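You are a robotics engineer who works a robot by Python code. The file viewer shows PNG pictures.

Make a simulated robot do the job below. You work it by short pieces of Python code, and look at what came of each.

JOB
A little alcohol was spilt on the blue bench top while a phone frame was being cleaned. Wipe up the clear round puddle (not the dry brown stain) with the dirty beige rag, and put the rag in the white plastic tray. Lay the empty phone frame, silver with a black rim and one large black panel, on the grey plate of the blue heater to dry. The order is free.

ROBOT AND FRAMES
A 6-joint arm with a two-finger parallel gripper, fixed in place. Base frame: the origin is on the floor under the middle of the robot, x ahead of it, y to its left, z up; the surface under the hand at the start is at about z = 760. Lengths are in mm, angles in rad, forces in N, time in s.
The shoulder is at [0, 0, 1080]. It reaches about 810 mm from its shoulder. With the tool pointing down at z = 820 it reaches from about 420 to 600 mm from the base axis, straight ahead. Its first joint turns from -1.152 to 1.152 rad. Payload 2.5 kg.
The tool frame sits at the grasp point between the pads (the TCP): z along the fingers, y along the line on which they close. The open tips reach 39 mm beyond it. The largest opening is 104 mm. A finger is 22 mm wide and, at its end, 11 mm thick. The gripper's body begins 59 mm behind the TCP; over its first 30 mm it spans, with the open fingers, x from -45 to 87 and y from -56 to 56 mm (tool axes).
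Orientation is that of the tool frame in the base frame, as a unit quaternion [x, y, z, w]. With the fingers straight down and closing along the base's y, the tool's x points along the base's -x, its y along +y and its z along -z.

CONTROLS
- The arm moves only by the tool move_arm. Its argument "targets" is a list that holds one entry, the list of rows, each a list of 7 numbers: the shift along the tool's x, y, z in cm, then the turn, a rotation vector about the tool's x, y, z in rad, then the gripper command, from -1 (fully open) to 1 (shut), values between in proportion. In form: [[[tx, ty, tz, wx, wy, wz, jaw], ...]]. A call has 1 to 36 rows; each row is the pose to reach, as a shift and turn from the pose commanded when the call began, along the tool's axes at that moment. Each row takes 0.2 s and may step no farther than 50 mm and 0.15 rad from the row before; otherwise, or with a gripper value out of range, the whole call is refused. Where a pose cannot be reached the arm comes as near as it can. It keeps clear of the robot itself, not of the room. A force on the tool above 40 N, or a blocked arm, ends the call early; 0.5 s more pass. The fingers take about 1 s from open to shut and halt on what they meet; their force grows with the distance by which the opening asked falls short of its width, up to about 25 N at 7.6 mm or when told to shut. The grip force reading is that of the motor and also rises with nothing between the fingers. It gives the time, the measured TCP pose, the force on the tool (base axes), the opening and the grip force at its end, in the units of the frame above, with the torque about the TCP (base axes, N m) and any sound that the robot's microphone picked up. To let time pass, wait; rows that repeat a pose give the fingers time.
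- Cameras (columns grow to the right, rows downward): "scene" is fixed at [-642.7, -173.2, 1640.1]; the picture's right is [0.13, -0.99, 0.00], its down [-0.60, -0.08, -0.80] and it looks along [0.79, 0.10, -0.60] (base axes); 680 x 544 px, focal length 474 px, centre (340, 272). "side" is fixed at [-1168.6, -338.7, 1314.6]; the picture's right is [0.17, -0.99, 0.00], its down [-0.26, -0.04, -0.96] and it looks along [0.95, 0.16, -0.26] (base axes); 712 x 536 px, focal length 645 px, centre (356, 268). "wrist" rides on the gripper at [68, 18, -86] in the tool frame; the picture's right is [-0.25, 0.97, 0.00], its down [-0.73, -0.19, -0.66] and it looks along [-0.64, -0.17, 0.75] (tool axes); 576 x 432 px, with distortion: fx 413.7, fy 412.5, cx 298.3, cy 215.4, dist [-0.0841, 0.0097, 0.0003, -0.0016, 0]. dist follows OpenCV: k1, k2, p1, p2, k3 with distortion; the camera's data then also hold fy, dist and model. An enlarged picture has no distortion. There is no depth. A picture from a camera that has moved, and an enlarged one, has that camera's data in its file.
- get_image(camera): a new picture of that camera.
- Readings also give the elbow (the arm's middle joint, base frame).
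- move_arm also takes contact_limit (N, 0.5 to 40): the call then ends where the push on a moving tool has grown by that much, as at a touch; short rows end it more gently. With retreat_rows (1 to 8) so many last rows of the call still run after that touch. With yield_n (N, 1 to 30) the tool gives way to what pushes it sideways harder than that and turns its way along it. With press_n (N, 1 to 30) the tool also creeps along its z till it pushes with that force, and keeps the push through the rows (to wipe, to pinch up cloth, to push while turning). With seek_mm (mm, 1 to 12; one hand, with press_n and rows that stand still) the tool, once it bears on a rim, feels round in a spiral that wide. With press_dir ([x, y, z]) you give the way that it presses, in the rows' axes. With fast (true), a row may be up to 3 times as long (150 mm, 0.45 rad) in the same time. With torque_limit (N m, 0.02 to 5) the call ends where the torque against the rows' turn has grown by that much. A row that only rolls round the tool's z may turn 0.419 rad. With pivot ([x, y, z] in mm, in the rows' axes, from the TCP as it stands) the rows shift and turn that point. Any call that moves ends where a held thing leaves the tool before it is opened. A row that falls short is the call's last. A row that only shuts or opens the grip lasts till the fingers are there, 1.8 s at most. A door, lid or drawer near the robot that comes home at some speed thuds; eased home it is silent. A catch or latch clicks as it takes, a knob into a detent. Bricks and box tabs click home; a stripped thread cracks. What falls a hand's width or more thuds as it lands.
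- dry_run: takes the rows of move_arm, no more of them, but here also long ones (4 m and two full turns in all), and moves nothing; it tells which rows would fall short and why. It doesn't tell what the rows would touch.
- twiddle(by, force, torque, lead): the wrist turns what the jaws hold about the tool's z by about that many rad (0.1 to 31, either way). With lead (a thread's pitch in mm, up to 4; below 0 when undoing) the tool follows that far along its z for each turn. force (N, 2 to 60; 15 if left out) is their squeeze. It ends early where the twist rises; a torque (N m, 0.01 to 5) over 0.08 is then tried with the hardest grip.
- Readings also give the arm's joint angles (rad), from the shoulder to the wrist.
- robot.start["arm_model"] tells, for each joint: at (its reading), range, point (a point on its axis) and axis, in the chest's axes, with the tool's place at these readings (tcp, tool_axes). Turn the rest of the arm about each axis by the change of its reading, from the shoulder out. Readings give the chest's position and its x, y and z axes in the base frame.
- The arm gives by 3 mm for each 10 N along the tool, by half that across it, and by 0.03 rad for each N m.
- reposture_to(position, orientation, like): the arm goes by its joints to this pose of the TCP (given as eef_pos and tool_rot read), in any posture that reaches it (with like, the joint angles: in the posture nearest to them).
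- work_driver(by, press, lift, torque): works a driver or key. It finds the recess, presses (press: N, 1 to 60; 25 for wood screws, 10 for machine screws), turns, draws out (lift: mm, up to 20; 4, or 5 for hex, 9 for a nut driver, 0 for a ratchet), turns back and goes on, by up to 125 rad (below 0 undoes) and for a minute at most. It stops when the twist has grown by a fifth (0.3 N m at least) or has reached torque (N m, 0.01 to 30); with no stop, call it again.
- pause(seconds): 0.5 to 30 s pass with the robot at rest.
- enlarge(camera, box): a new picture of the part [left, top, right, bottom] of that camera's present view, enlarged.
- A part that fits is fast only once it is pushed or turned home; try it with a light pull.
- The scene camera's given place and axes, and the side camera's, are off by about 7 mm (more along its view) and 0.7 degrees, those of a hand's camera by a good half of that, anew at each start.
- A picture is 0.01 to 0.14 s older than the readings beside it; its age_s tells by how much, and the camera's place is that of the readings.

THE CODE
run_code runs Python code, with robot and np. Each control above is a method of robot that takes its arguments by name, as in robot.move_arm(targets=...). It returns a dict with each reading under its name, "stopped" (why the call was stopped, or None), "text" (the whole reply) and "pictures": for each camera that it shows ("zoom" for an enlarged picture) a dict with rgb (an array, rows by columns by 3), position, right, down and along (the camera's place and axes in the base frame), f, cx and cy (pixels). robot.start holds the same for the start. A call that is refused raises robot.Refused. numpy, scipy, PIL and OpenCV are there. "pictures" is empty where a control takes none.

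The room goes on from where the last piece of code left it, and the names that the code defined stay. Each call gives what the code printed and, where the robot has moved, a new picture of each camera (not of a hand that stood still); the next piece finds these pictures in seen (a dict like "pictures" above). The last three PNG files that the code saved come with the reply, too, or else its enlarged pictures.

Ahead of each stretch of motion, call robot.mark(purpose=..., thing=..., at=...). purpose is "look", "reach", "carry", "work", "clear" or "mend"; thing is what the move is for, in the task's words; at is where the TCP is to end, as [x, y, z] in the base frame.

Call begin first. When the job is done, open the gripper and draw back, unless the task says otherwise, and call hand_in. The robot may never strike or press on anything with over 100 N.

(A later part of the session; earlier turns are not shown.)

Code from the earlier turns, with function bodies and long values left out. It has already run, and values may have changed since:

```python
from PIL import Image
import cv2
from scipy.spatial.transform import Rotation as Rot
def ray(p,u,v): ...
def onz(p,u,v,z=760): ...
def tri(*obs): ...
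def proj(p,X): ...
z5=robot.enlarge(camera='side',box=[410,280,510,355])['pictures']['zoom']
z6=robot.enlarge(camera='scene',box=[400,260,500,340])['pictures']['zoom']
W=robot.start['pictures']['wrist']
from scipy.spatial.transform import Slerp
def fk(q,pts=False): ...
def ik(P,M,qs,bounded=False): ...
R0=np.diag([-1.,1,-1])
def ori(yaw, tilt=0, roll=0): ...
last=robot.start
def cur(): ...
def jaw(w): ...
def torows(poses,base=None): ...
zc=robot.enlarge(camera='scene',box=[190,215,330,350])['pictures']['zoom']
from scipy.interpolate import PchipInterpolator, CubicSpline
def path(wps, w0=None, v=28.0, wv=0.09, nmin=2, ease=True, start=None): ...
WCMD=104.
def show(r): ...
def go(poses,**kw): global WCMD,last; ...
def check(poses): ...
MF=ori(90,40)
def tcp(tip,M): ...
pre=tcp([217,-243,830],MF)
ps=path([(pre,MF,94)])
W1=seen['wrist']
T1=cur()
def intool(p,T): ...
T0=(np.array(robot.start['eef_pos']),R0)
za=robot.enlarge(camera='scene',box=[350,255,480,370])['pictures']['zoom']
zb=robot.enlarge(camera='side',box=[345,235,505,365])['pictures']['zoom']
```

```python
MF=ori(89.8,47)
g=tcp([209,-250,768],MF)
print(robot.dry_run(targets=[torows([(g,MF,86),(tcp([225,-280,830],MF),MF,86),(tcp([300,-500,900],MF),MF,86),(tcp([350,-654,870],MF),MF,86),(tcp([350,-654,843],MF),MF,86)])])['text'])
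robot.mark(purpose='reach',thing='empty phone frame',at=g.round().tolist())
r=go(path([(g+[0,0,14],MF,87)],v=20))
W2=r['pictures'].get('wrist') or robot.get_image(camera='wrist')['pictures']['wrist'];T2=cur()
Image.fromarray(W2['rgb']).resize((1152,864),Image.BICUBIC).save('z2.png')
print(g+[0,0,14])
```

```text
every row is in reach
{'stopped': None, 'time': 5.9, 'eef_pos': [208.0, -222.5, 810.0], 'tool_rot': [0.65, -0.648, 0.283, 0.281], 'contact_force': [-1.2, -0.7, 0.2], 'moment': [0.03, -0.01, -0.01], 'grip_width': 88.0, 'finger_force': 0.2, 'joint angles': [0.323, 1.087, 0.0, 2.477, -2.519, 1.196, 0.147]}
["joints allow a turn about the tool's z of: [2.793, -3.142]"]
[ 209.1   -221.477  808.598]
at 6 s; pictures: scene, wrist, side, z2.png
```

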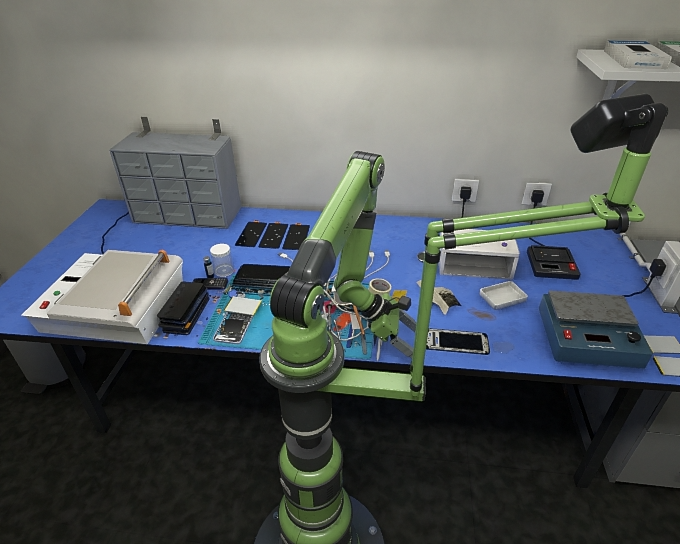

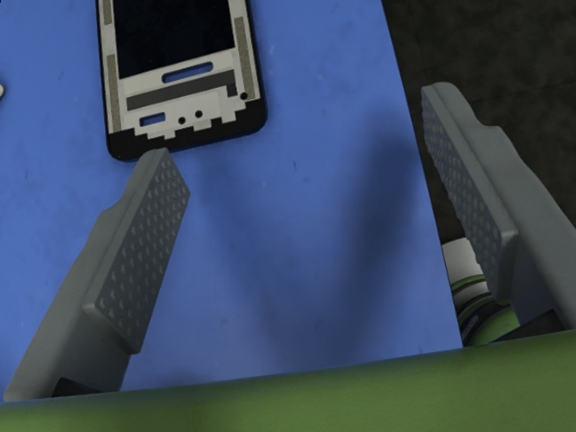

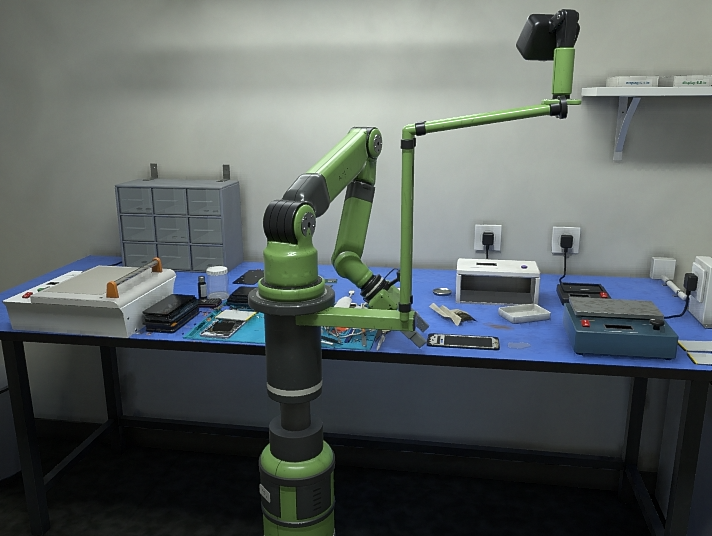

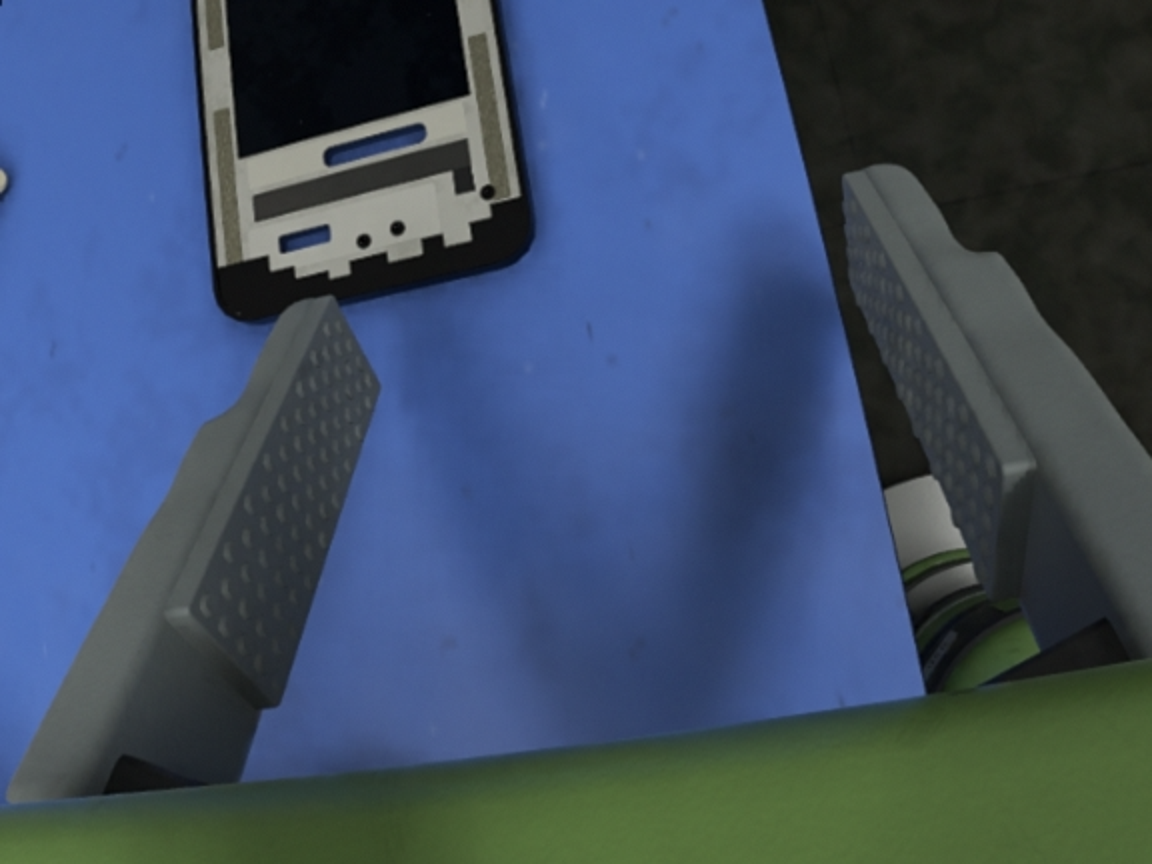

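```python
W2b=robot.get_image(camera='wrist')['pictures']['wrist']
print(np.abs(cv2.GaussianBlur(W2b['rgb'],(0,0),2).astype(int)-cv2.GaussianBlur(W2['rgb'],(0,0),2)).max())
for z in (760,766):
  for k,uv in {'edgeL top':(96,0),'edgeL bot':(107,145),'edgeR top':(249,0),'edgeR bot':(267,110),'end a':(128,161),'end b':(254,133),'bench e1':(381,0),'bench e2':(463,347)}.items():
    print(z,k,onz(W2,*uv,z))
print('rag near',tri((W1,69,88),(W2,4,91)))
print('speck',tri((W1,120.5,74.5),(W2,60.5,77)))
za=robot.enlarge(camera='scene',box=[385,260,555,396])['pictures']['zoom']
zb=robot.enlarge(camera='side',box=[390,260,570,395])['pictures']['zoom']
Image.fromarray(za['rgb']).save('z0.png');Image.fromarray(zb['rgb']).save('z1.png')
```

```text
4
760 edgeL top [ 295.169 -346.034  760.   ]
760 edgeL bot [ 296.207 -272.901  760.   ]
760 edgeR top [ 221.663 -321.817  760.   ]
760 edgeR bot [ 221.871 -270.744  760.   ]
760 end a [ 286.705 -263.293  760.   ]
760 end b [ 228.804 -262.396  760.   ]
760 bench e1 [ 167.754 -305.941  760.   ]
760 bench e2 [ 165.02  -166.812  760.   ]
766 edgeL top [ 291.183 -340.752  766.   ]
766 edgeL bot [ 292.182 -270.385  766.   ]
766 edgeR top [ 220.458 -317.451  766.   ]
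766 edgeR bot [ 220.657 -268.31   766.   ]
766 end a [ 283.039 -261.141  766.   ]
766 end b [ 227.328 -260.278  766.   ]
766 bench e1 [ 168.588 -302.176  766.   ]
766 bench e2 [ 165.957 -168.309  766.   ]
rag near (array([ 353.3, -314.4,  758.7]), [1.1, 1.1])
speck (array([ 319.4, -312.7,  758.4]), [0.6, 0.6])
at 6 s; pictures: z0.png, z1.png
```

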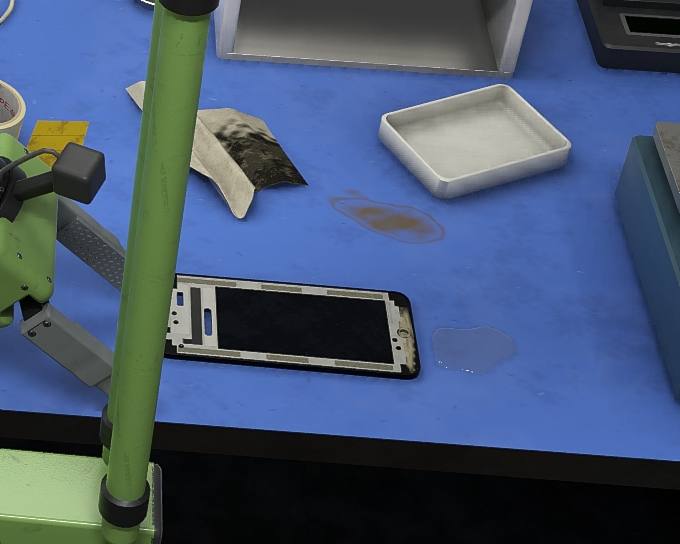

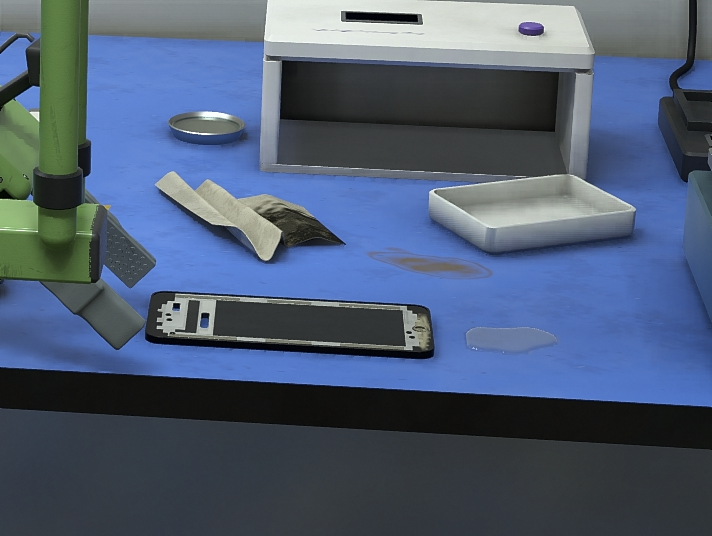

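```python
MF=ori(89.6,47)
g=tcp([255,-314,768],MF)
robot.mark(purpose='reach',thing='empty phone frame',at=g.round().tolist())
p0=cur()[0]
r=go(path([((p0+g+[0,0,14])/2+[4,0,10],MF,87),(g+[0,0,12],MF,87)],v=20))
W3=r['pictures'].get('wrist') or robot.get_image(camera='wrist')['pictures']['wrist'];T3=cur()
Image.fromarray(W3['rgb']).resize((1152,864),Image.BICUBIC).save('z2.png')
print(g+[0,0,12])
```

```text
{'stopped': None, 'time': 7.7, 'eef_pos': [256.5, -288.1, 806.4], 'tool_rot': [-0.645, 0.649, -0.284, -0.285], 'contact_force': [0.0, -0.5, 0.1], 'moment': [0.01, 0.0, 0.0], 'grip_width': 88.0, 'finger_force': 0.0, 'joint angles': [0.478, 1.056, 0.0, 2.229, -2.429, 1.051, -0.12]}
["joints allow a turn about the tool's z of: [3.142, -2.793]"]
[ 255.199 -285.478  806.598]
at 8 s; pictures: scene, wrist, side, z2.png
```

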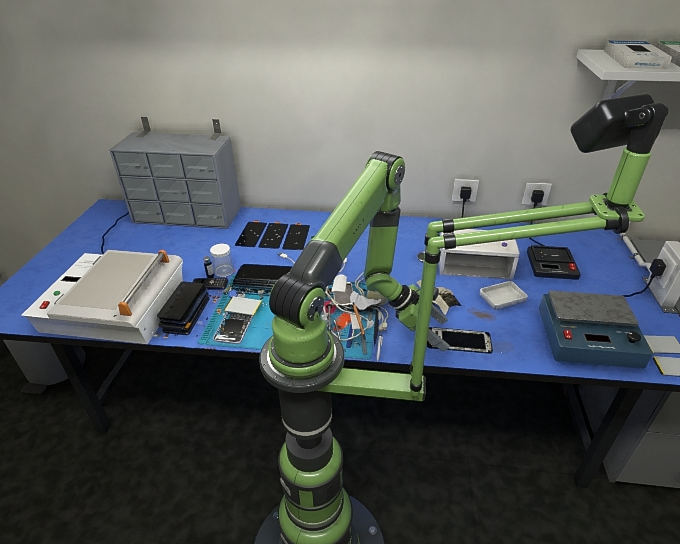

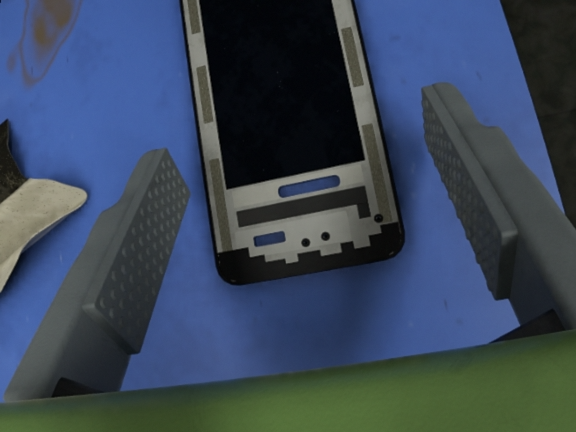

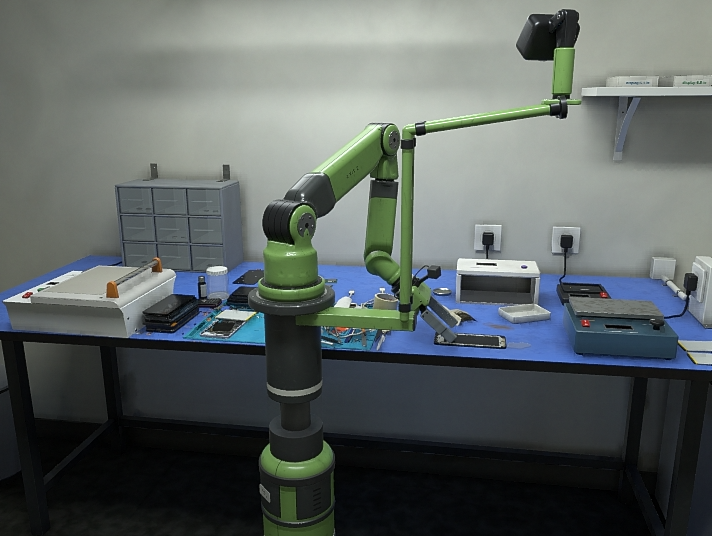

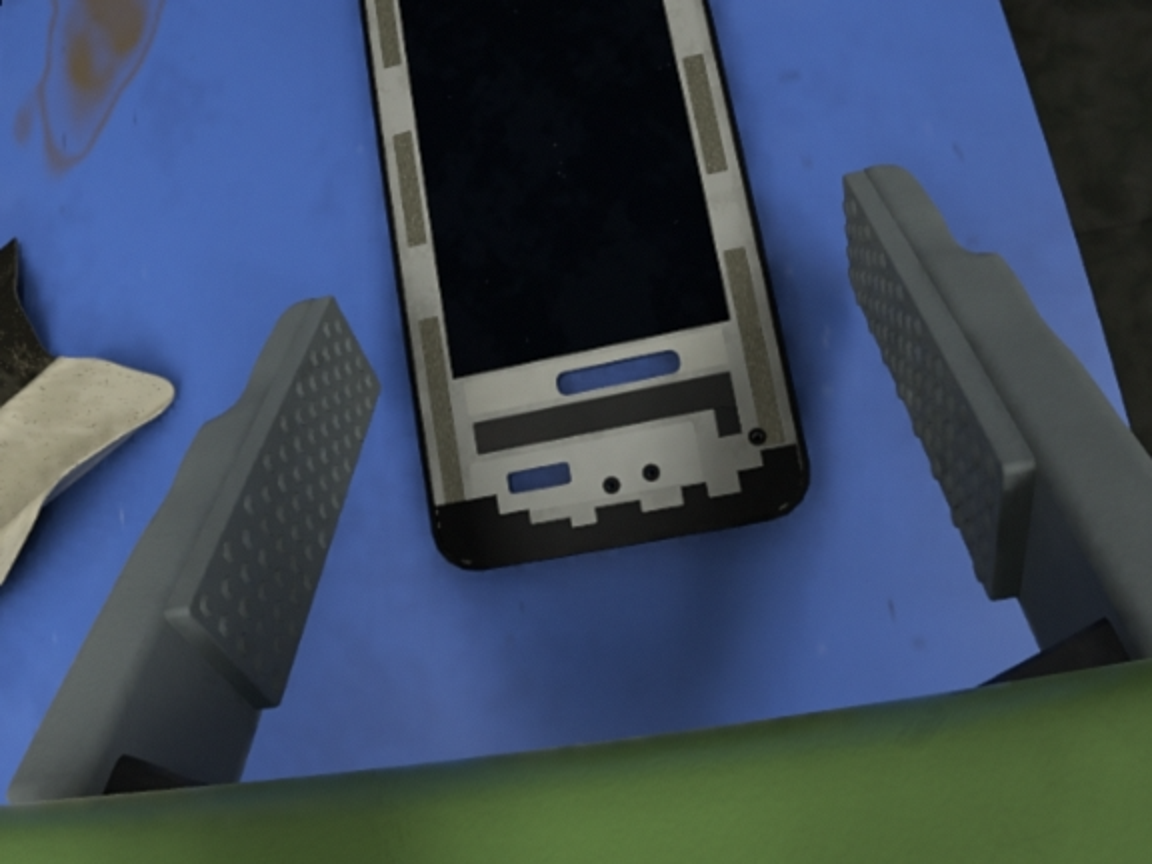

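```python
for z in (760,766):
  for k,uv in {'edgeL top':(180,0),'edgeL bot':(217,268),'edgeR top':(354.5,0),'edgeR bot':(404,236),'end a':(238,285),'end b':(388,259),'bench e1':(500,0),'bench e2':(563,210)}.items():
    print(z,k,onz(W3,*uv,z))
print('rag near',tri((W1,69,88),(W2,4,91),(W3,87.5,197)))
print('speck',tri((W1,120.5,74.5),(W2,60.5,77)))
print('speck2',tri((W2,295,165.5),(W3,445.5,304.5)))
za=robot.enlarge(camera='scene',box=[385,260,555,396])['pictures']['zoom']
zb=robot.enlarge(camera='side',box=[390,260,570,395])['pictures']['zoom']
Image.fromarray(za['rgb']).save('z0.png');Image.fromarray(zb['rgb']).save('z1.png')
```

```text
760 edgeL top [ 296.805 -394.051  760.   ]
760 edgeL bot [ 297.946 -275.592  760.   ]
760 edgeR top [ 223.902 -370.78   760.   ]
760 edgeR bot [ 225.129 -274.417  760.   ]
760 end a [ 290.527 -267.611  760.   ]
760 end b [ 232.46  -267.251  760.   ]
760 bench e1 [ 169.994 -355.82   760.   ]
760 bench e2 [ 168.58  -272.698  760.   ]
766 edgeL top [ 294.462 -389.239  766.   ]
766 edgeL bot [ 295.559 -275.375  766.   ]
766 edgeR top [ 224.387 -366.871  766.   ]
766 edgeR bot [ 225.566 -274.246  766.   ]
766 end a [ 288.428 -267.703  766.   ]
766 end b [ 232.613 -267.358  766.   ]
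766 bench e1 [ 172.57  -352.492  766.   ]
766 bench e2 [ 171.211 -272.593  766.   ]
rag near (array([ 356.6, -317. ,  754.6]), [1.6, 0.9, 0.8])
speck (array([ 319.4, -312.7,  758.4]), [0.6, 0.6])
speck2 (array([ 215.1, -246.8,  754.9]), [0.1, 0.1])
at 8 s; pictures: z0.png, z1.png
```

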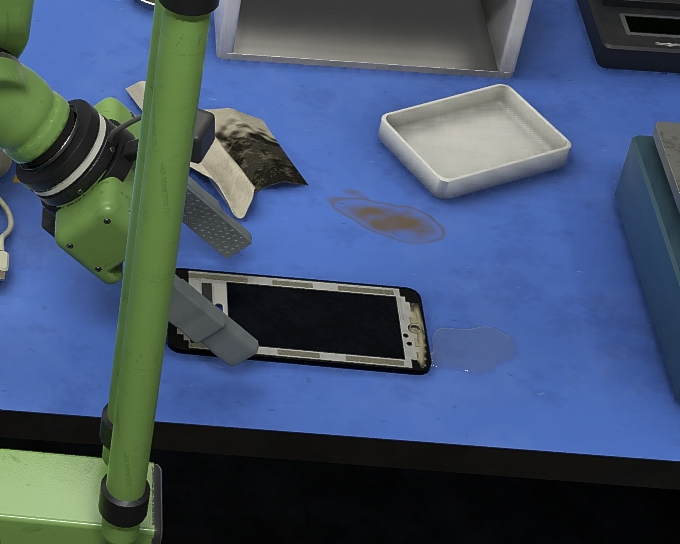

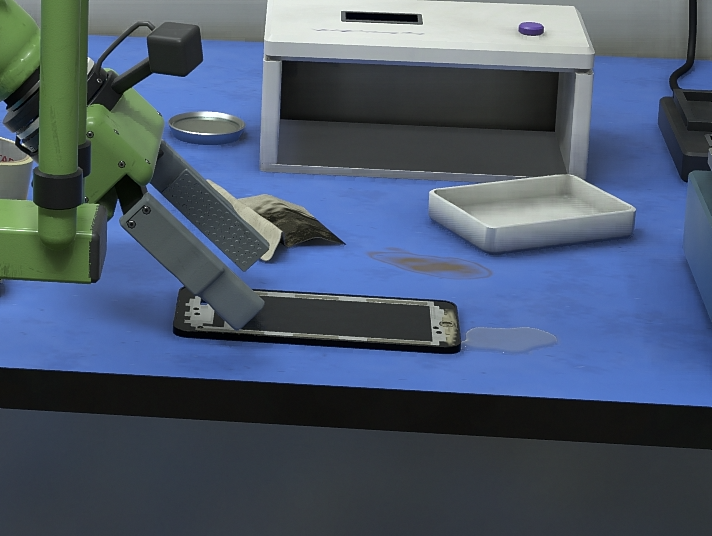

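```python
g=tcp([258.3,-321,768],MF)
robot.mark(purpose='reach',thing='empty phone frame',at=g.round().tolist())
ps=[(g+[0,0,dz],MF,87) for dz in (8,4,2,0,-1.5,-3,-4.5,-6,-7.5)]
r=go(ps,contact_limit=3)
print(g)
```

```text
{'stopped': "stopped in row 7: the force on the tool changed by as much as was asked; the commanded pose now lies on the row's line, as far along as the tool got", 'time': 9.7, 'eef_pos': [256.9, -290.5, 793.3], 'tool_rot': [-0.646, 0.651, -0.28, -0.283], 'contact_force': [0.7, 0.5, 0.4], 'moment': [-0.01, -0.06, 0.0], 'grip_width': 88.0, 'finger_force': 0.1, 'joint angles': [0.487, 1.096, 0.0, 2.194, -2.443, 1.047, -0.113]}
["joints allow a turn about the tool's z of: [3.142, -2.793]", "stopped in row 7: the force on the tool changed by as much as was asked; the commanded pose now lies on the row's line, as far along as the tool got"]
[ 258.499 -292.478  794.598]
at 10 s; pictures: scene, wrist, side
```

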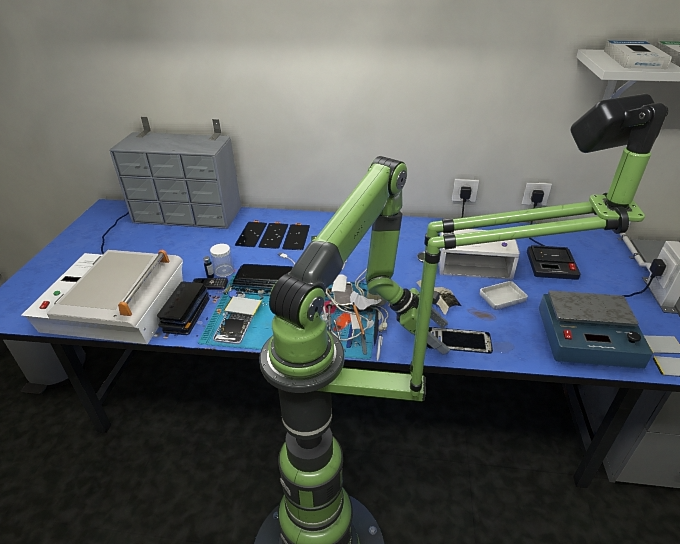

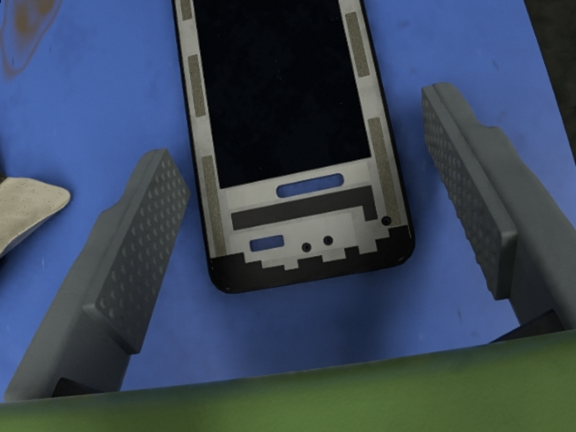

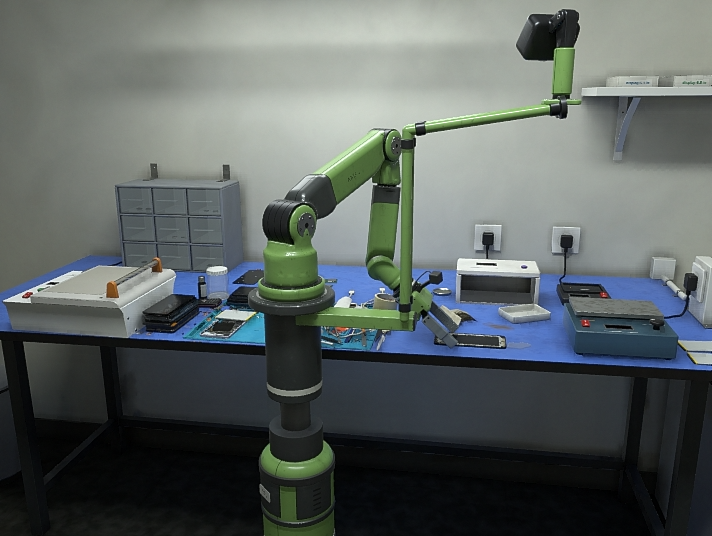

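```python
def grip(w,n=1,**kw):
    global last,WCMD
    r=robot.move_arm(targets=[[[0,0,0,0,0,0,jaw(w)]]*n],**kw);last=r;WCMD=w;show(r);return r
r=grip(62,2)
W4=robot.get_image(camera='wrist')['pictures']['wrist'];T4=cur()
za=robot.enlarge(camera='scene',box=[385,260,555,396])['pictures']['zoom']
zb=robot.enlarge(camera='side',box=[410,290,530,380])['pictures']['zoom']
Image.fromarray(za['rgb']).save('z0.png');Image.fromarray(zb['rgb']).save('z1.png')
```

```text
{'stopped': None, 'time': 10.7, 'eef_pos': [256.9, -290.5, 793.3], 'tool_rot': [-0.646, 0.651, -0.28, -0.283], 'contact_force': [-0.3, 0.0, -0.4], 'moment': [0.01, -0.01, 0.0], 'grip_width': 75.1, 'finger_force': 25.2, 'joint angles': [0.487, 1.096, 0.0, 2.194, -2.443, 1.047, -0.112]}
['mean force: [0.04, 0.04, -0.01]', "joints allow a turn about the tool's z of: [3.142, -2.793]"]
at 11 s; pictures: scene, wrist, side, z0.png, z1.png
```

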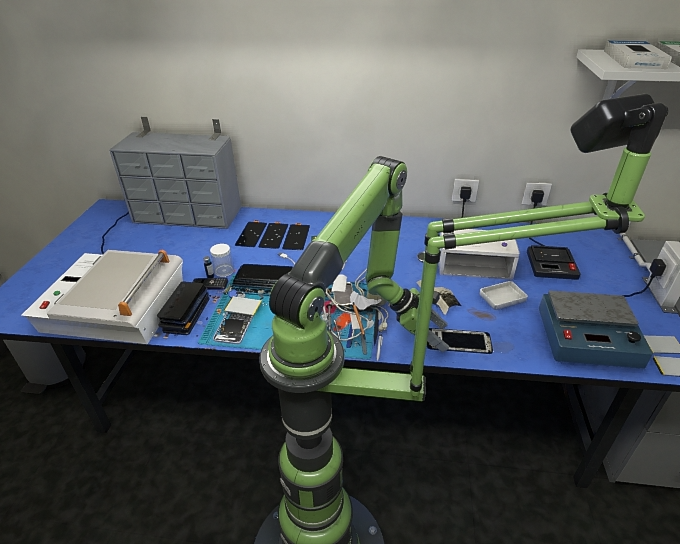

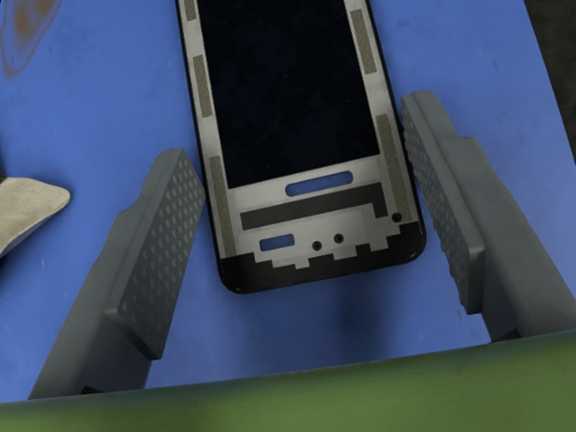

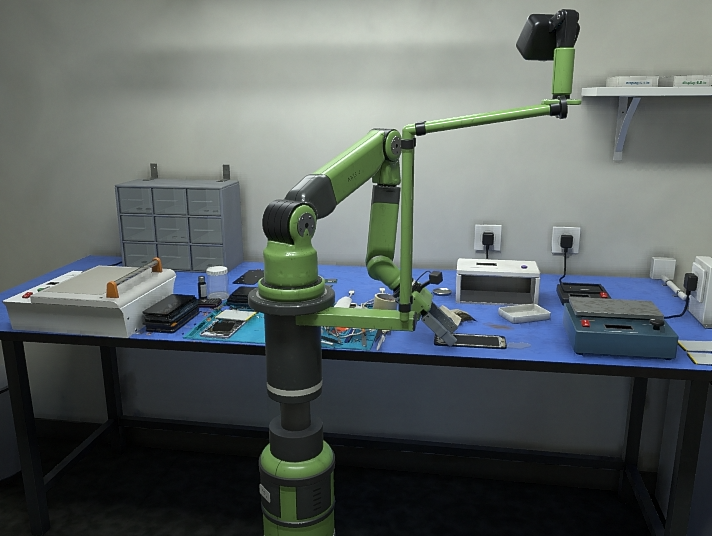

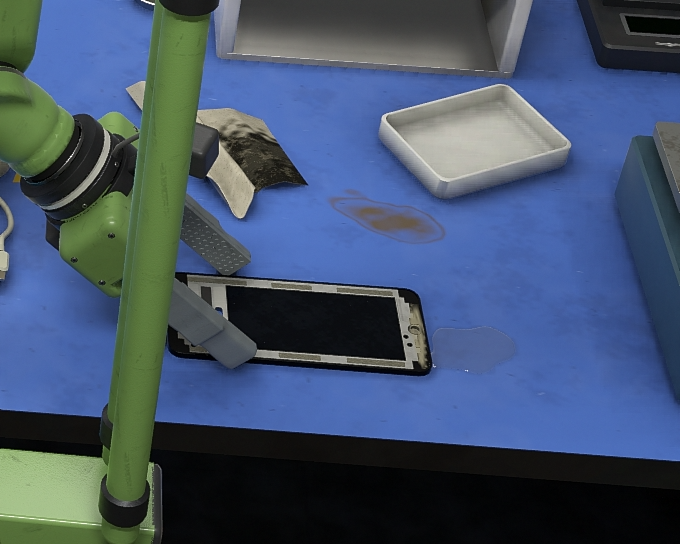

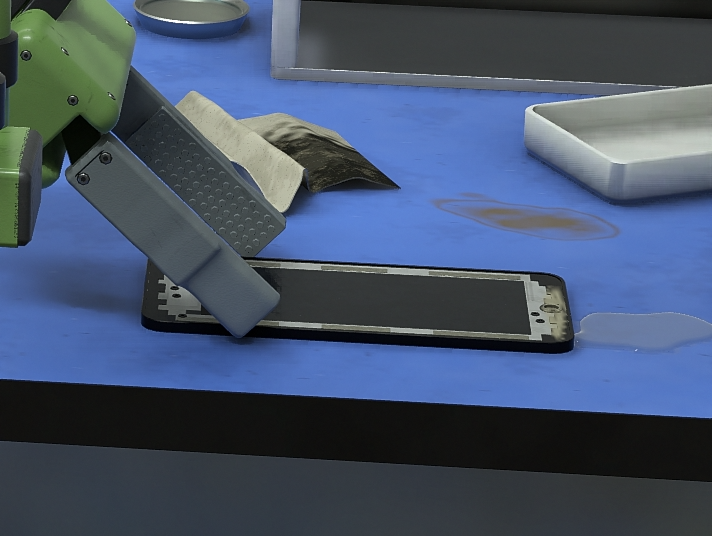

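```python
PG,MG=cur()
robot.mark(purpose='carry',thing='empty phone frame',at=[346,-620,868])
r=go(path([(PG+[0,0,25],MG,62),(PG+[35,-55,118],MG,62)],v=20))
W5=robot.get_image(camera='wrist')['pictures']['wrist'];T5=cur()
za5=robot.enlarge(camera='scene',box=[400,230,570,366])['pictures']['zoom']
zb5=robot.enlarge(camera='side',box=[420,235,580,355])['pictures']['zoom']
Image.fromarray(za5['rgb']).save('z0.png');Image.fromarray(zb5['rgb']).save('z1.png')
Image.fromarray(W5['rgb']).resize((1152,864),Image.BICUBIC).save('z2.png')
```

```text
{'stopped': None, 'time': 12.9, 'eef_pos': [293.4, -345.3, 910.0], 'tool_rot': [-0.645, 0.654, -0.278, -0.283], 'contact_force': [0.0, 1.6, -0.2], 'moment': [0.01, -0.01, -0.01], 'grip_width': 75.1, 'finger_force': 25.0, 'joint angles': [0.581, 0.75, 0.0, 2.086, -2.044, 0.803, -0.623]}
["joints allow a turn about the tool's z of: [3.491, -2.269]"]
at 13 s; pictures: scene, wrist, side, z0.png, z1.png, z2.png
```

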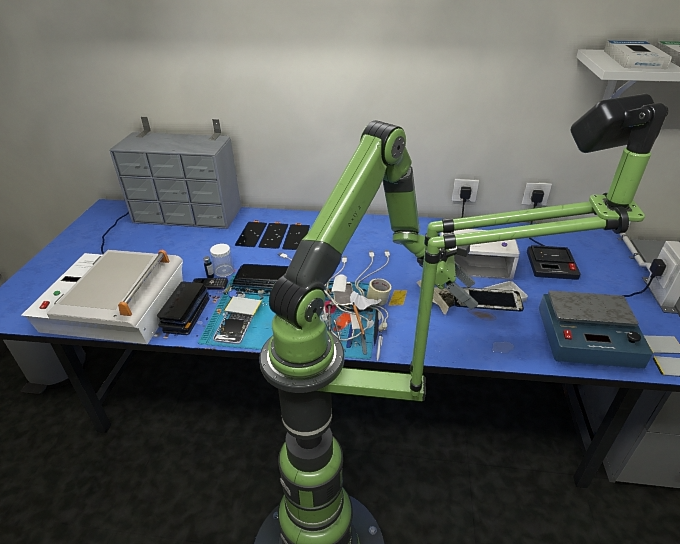

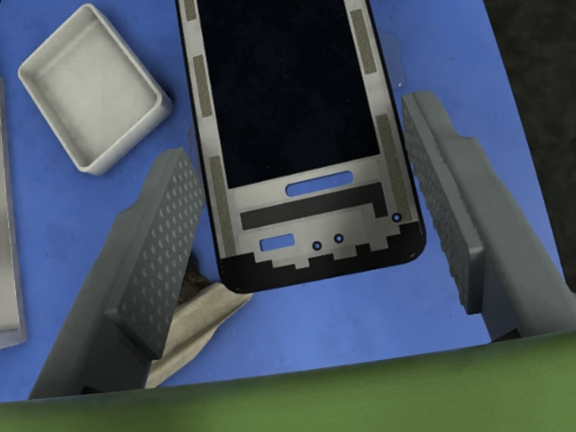

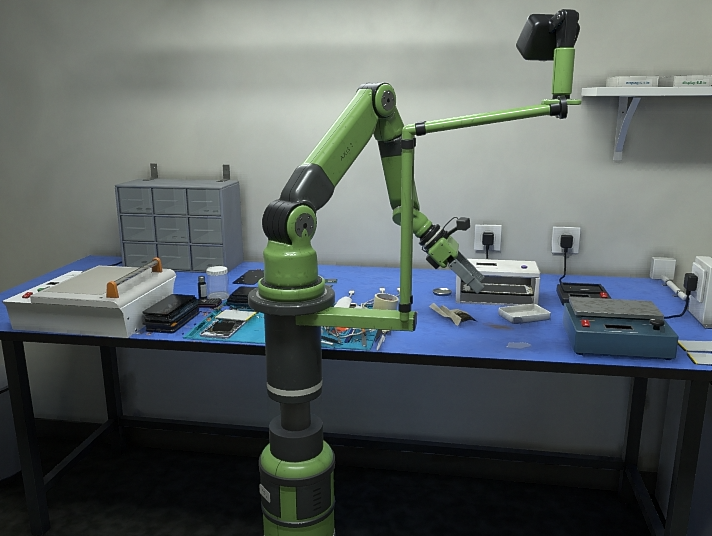

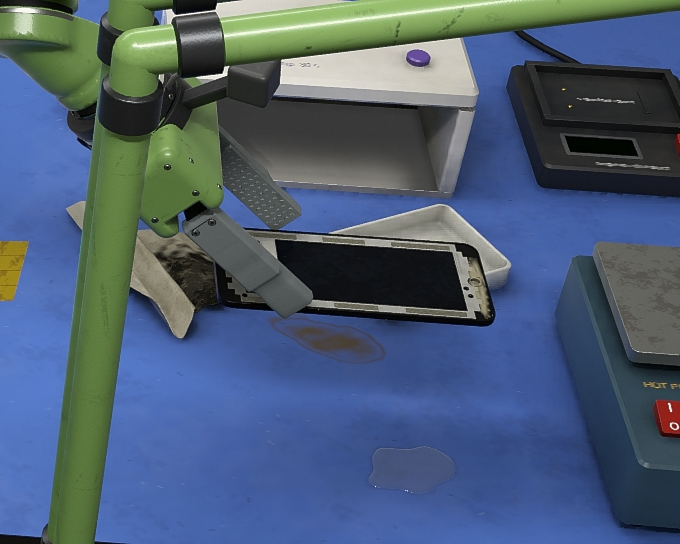

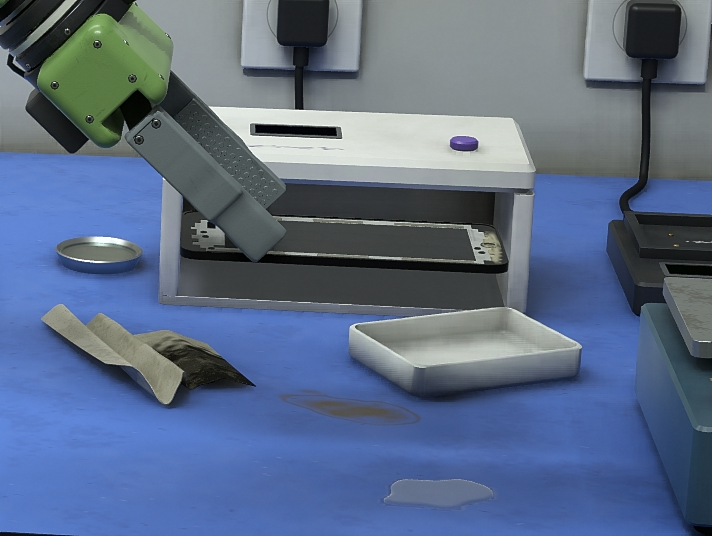

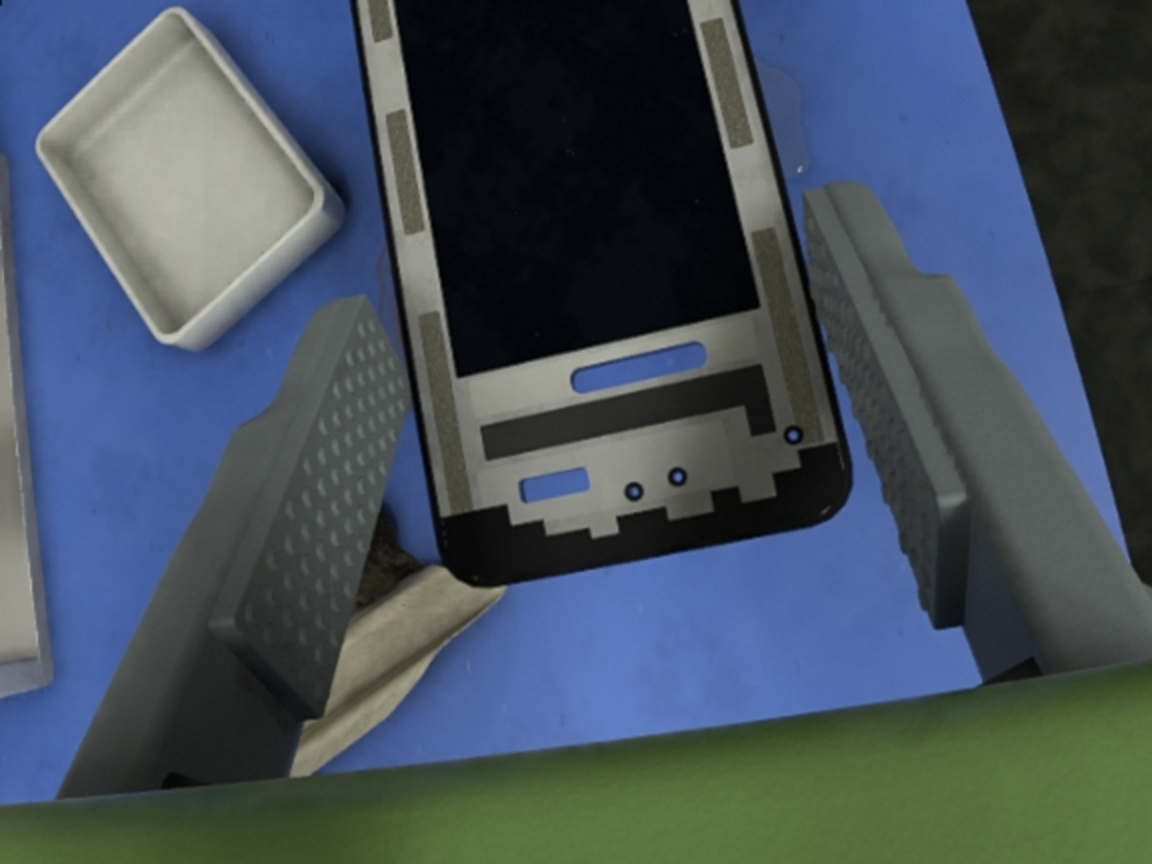

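```python
F={'FL':((219,228),(184,211)),'FR':((478,245),(497,225)),'NR':((496,321),(509,266)),'NL':((220,302),(179,251)),'fingercorner near':((287,318),(256,262))}
X={}
for k,(a,b) in F.items():
    X[k],e=tri((za5,*a),(zb5,*b));print(k,X[k],e)
c=np.mean([X[k] for k in('FL','FR','NR','NL')],0);print(c,T5[0])
print('corner true',T5[0]+T5[1]@[-11,37.5+8,39])
for k,uv in {'tray L':(85,172),'tray far':(18,72),'tray R':(89,3),'tray N':(163,95)}.items(): print(k,onz(W5,*uv,778))
print('rag near',onz(W5,252,296,760),'puddle glint',onz(W5,400,85,760))
```

```text
FL [ 331.5 -343.8  875. ] [3.3, 3.3]
FR [ 336.4 -506.9  873.8] [2.5, 2.5]
NR [ 264.  -505.8  873.5] [1.9, 1.9]
NL [ 260.4 -341.   873.9] [2.1, 2.1]
fingercorner near [ 251.4 -380.2  873. ] [2.5, 2.5]
[ 298.075 -424.375  874.05 ] [ 293.4 -345.3  910. ]
corner true [ 247.553 -365.488  875.319]
tray L [ 456.038 -418.983  778.   ]
tray far [ 505.108 -509.449  778.   ]
tray R [ 438.651 -544.459  778.   ]
tray N [ 390.468 -457.206  778.   ]
rag near [ 358.842 -315.799  760.   ] puddle glint [ 238.092 -430.387  760.   ]
at 13 s; pictures: none, as the robot has not moved
```

```python
MP=Rot.from_euler('z',-0.3,degrees=True).as_matrix()@MG
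PP=np.array([349.5,-620,866.])
ps=path([(np.array([330,-510,912.]),MP,62),(PP+[-2,14,32],MP,62),(PP+[0,0,15],MP,62)],v=24)
if check(ps+[(PP+[0,0,-8],MP,62)]):
    robot.mark(purpose='carry',thing='empty phone frame',at=PP.tolist())
    r=go(ps)
    W6=robot.get_image(camera='wrist')['pictures']['wrist'];T6=cur()
    za6=robot.enlarge(camera='scene',box=[500,240,680,384])['pictures']['zoom']
    zb6=robot.enlarge(camera='side',box=[520,240,700,375])['pictures']['zoom']
    Image.fromarray(za6['rgb']).save('z0.png');Image.fromarray(zb6['rgb']).save('z1.png')
```

```text
[ 295. -353.  910.] [ 0.59  0.76  0.    2.06 -2.03  0.79 -0.65] 0.0 0.03
[ 299. -369.  911.] [ 0.62  0.78  0.    2.01 -2.01  0.77 -0.69] 0.0 0.05
[ 304. -390.  911.] [ 0.66  0.8   0.    1.93 -1.98  0.74 -0.76] 0.0 0.07
[ 309. -412.  912.] [ 0.7   0.82  0.    1.86 -1.94  0.71 -0.83] 0.0 0.08
[ 314. -433.  912.] [ 0.73  0.85  0.    1.77 -1.89  0.69 -0.91] 0.0 0.08
[ 319. -455.  912.] [ 0.76  0.89  0.    1.69 -1.83  0.66 -0.99] 0.0 0.09
[ 323. -476.  912.] [ 0.78  0.92  0.    1.6  -1.76  0.64 -1.09] 0.0 0.1
[ 327. -497.  912.] [ 0.81  0.96  0.    1.5  -1.68  0.62 -1.2 ] 0.0 0.11
[ 332. -519.  912.] [ 0.83  1.    0.    1.39 -1.59  0.61 -1.32] 0.0 0.12
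[ 336. -542.  911.] [ 0.86  1.06  0.    1.27 -1.48  0.61 -1.46] 0.0 0.14
[ 340. -564.  908.] [ 0.88  1.12  0.    1.13 -1.36  0.62 -1.62] 0.0 0.16
[ 344. -586.  904.] [ 0.9   1.19  0.    0.98 -1.25  0.64 -1.78] 0.0 0.16
[ 347. -605.  899.] [ 0.91  1.27  0.    0.82 -1.15  0.68 -1.93] 0.0 0.16
[ 349. -616.  888.] [ 0.92  1.34  0.    0.69 -1.09  0.71 -2.03] 0.0 0.13
[ 350. -620.  881.] [ 0.93  1.39  0.    0.63 -1.06  0.72 -2.07] 0.0 0.07
[ 350. -620.  858.] [ 0.93  1.44  0.    0.58 -1.08  0.71 -2.04] 0.0 0.06
every row is in reach
{'stopped': None, 'time': 16.4, 'eef_pos': [349.5, -619.4, 881.3], 'tool_rot': [-0.646, 0.65, -0.28, -0.284], 'contact_force': [0.0, 0.2, 1.3], 'moment': [0.01, -0.02, -0.02], 'grip_width': 75.1, 'finger_force': 24.9, 'joint angles': [0.927, 1.379, 0.0, 0.642, -1.072, 0.71, -2.058]}
["joints allow a turn about the tool's z of: [5.061, -0.873]"]
at 16 s; pictures: scene, wrist, side, z0.png, z1.png
```

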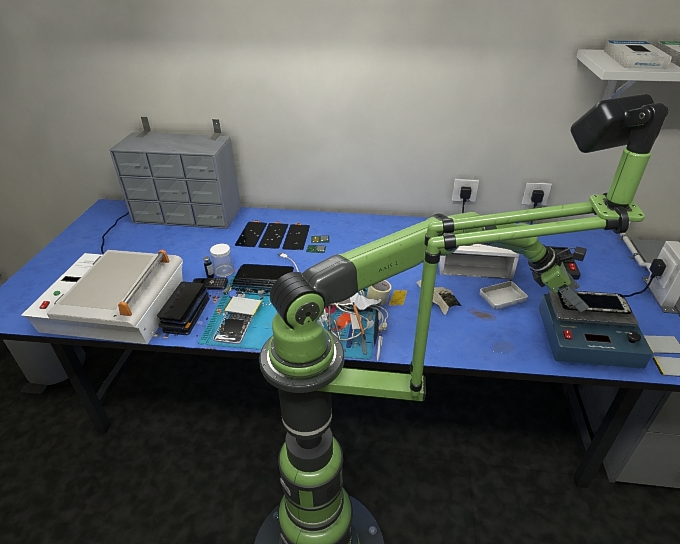

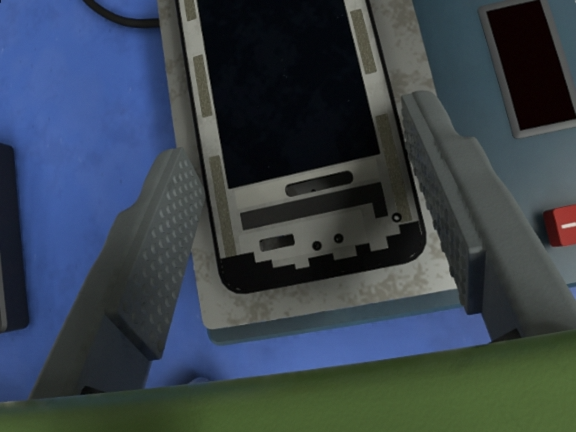

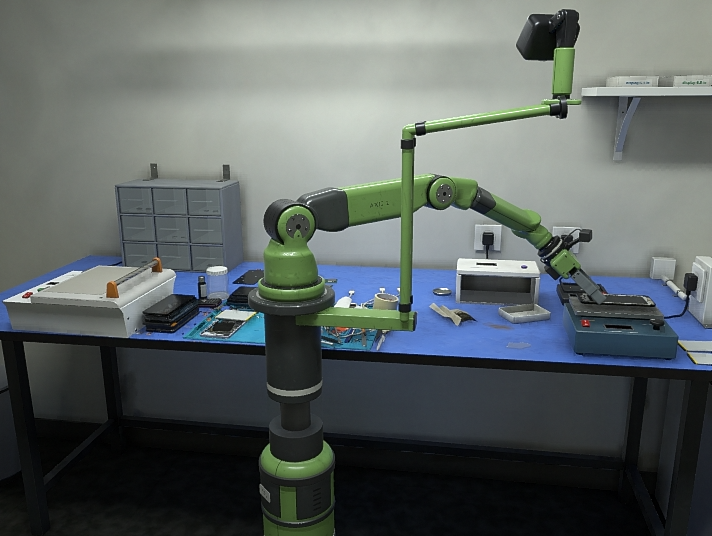

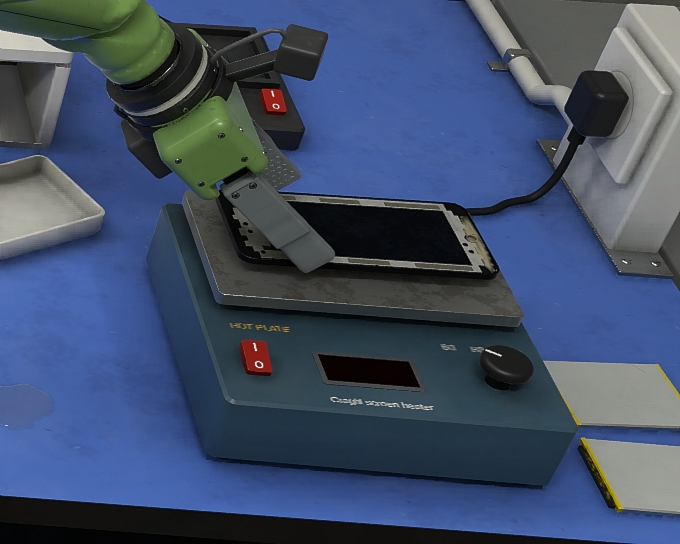

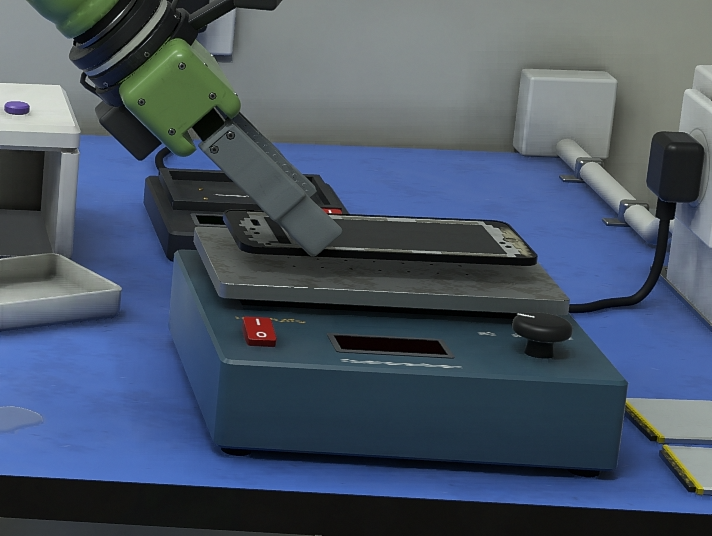

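```python
pl=[onz(W6,*uv,831) for uv in((157,0),(206,329),(412,0),(435,91),(455,290))]
fr=[onz(W6,*uv,853.5) for uv in((175,0),(221,275),(368.5,0),(426,240),(240,293))]
print(np.array(pl),np.array(fr))
dx=np.mean([p[0] for p in pl[:4]])-np.mean([p[0] for p in fr[:4]]);print(dx)
p=cur()[0]+[np.clip(dx,-6,2),0,0]
ps=[(p+[0,0,-dz],MP,62) for dz in (4,8,11,13,15,16.5,18,19.5,21,22.5,24)]
r=go(ps,contact_limit=3)
```

```text
[[ 403.656 -734.497  831.   ]
 [ 403.18  -585.235  831.   ]
 [ 295.122 -700.39   831.   ]
 [ 295.402 -660.348  831.   ]
 [ 304.754 -584.265  831.   ]] [[ 385.99  -713.574  853.5  ]
 [ 384.341 -605.435  853.5  ]
 [ 314.705 -690.972  853.5  ]
 [ 314.085 -604.328  853.5  ]
 [ 378.592 -598.166  853.5  ]]
-0.44076441160552804
{'stopped': "stopped in row 7: the force on the tool changed by as much as was asked; the commanded pose now lies on the row's line, as far along as the tool got", 'time': 18.3, 'eef_pos': [350.1, -619.7, 869.0], 'tool_rot': [-0.643, 0.653, -0.279, -0.286], 'contact_force': [0.5, -0.8, 0.6], 'moment': [0.03, -0.04, 0.01], 'grip_width': 75.1, 'finger_force': 24.5, 'joint angles': [0.925, 1.419, 0.0, 0.602, -1.08, 0.719, -2.047]}
["joints allow a turn about the tool's z of: [5.061, -0.873]", "stopped in row 7: the force on the tool changed by as much as was asked; the commanded pose now lies on the row's line, as far along as the tool got"]
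at 18 s; pictures: scene, wrist, side
```

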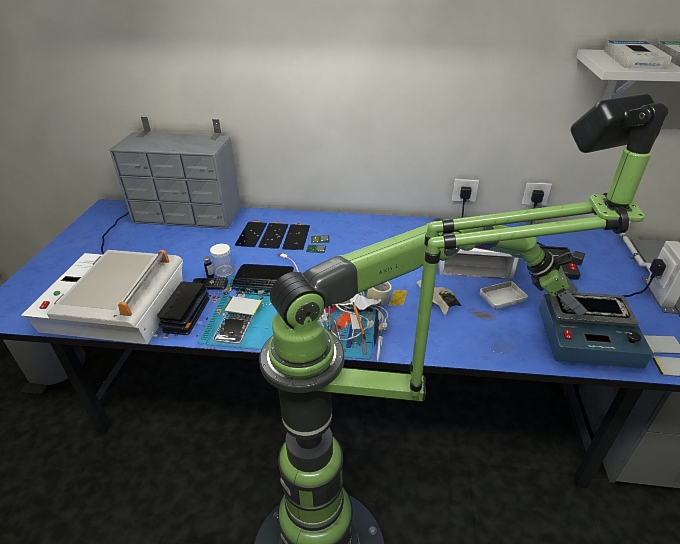

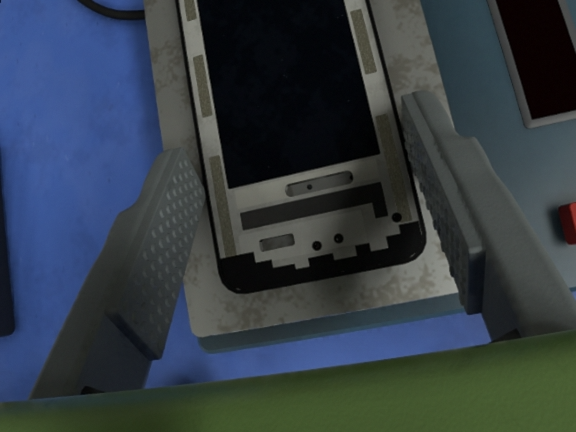

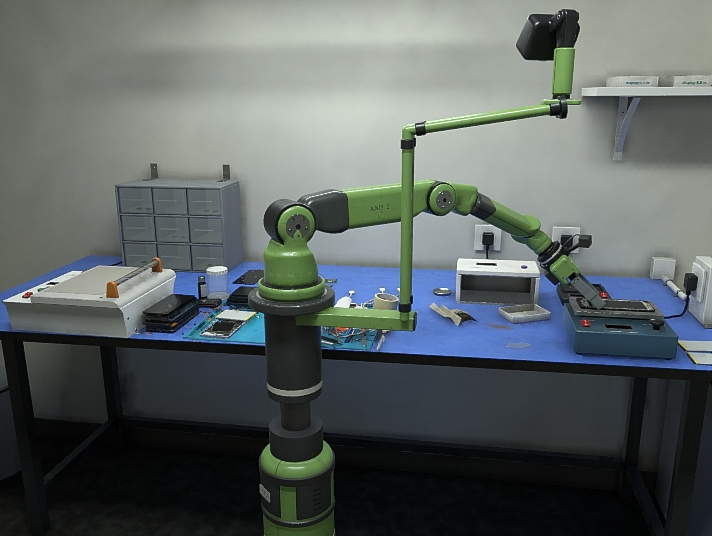

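```python
zb=robot.enlarge(camera='side',box=[555,270,675,360])['pictures']['zoom']
Image.fromarray(zb['rgb']).save('z0.png')
def top(p,c,half,z,n=500):
    # top view: image up = +x, image right = -y
    a=np.linspace(half,-half,n);Yg,Xg=np.meshgrid(c[1]+a,c[0]+a)
    d=np.stack([Xg,Yg,np.full_like(Xg,z)],-1).reshape(-1,3)-p['position']
    cc=np.stack([d@p['right'],d@p['down'],d@p['along']],-1)
    x,y=cc[:,0]/cc[:,2],cc[:,1]/cc[:,2]
    if p.get('dist') is not None:
        k1,k2,p1,p2,k3=p['dist'];r2=x*x+y*y;s=1+k1*r2+k2*r2**2
        x,y=x*s+2*p1*x*y+p2*(r2+2*x*x),y*s+p1*(r2+2*y*y)+2*p2*x*y
    u=(p['cx']+p['f']*x).reshape(n,n).astype('f4');v=(p['cy']+p.get('fy',p['f'])*y).reshape(n,n).astype('f4')
    im=cv2.remap(np.ascontiguousarray(p['rgb']),u,v,cv2.INTER_CUBIC)
    k=n/(2*half)
    for X_ in range(int(np.ceil((c[0]-half)/20)*20),int(c[0]+half),20):
        cv2.putText(im,str(X_),(0,int((c[0]+half-X_)*k)+4),0,.35,(255,255,0))
        for Y_ in range(int(np.ceil((c[1]-half)/20)*20),int(c[1]+half),20):
            cv2.circle(im,(int((c[1]+half-Y_)*k),int((c[0]+half-X_)*k)),1,(255,0,0),-1)
            cv2.putText(im,str(Y_),(int((c[1]+half-Y_)*k)-18,10),0,.33,(255,255,0))
    return im
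Image.fromarray(np.hstack([top(z6,(432,-322),100,758),top(z5,(432,-322),100,758)])).save('z1.png')
Image.fromarray(np.hstack([top(za5,(280,-470),120,753),top(zb5,(280,-470),120,753)])).save('z2.png')
```

```text
at 18 s; pictures: z0.png, z1.png, z2.png
```

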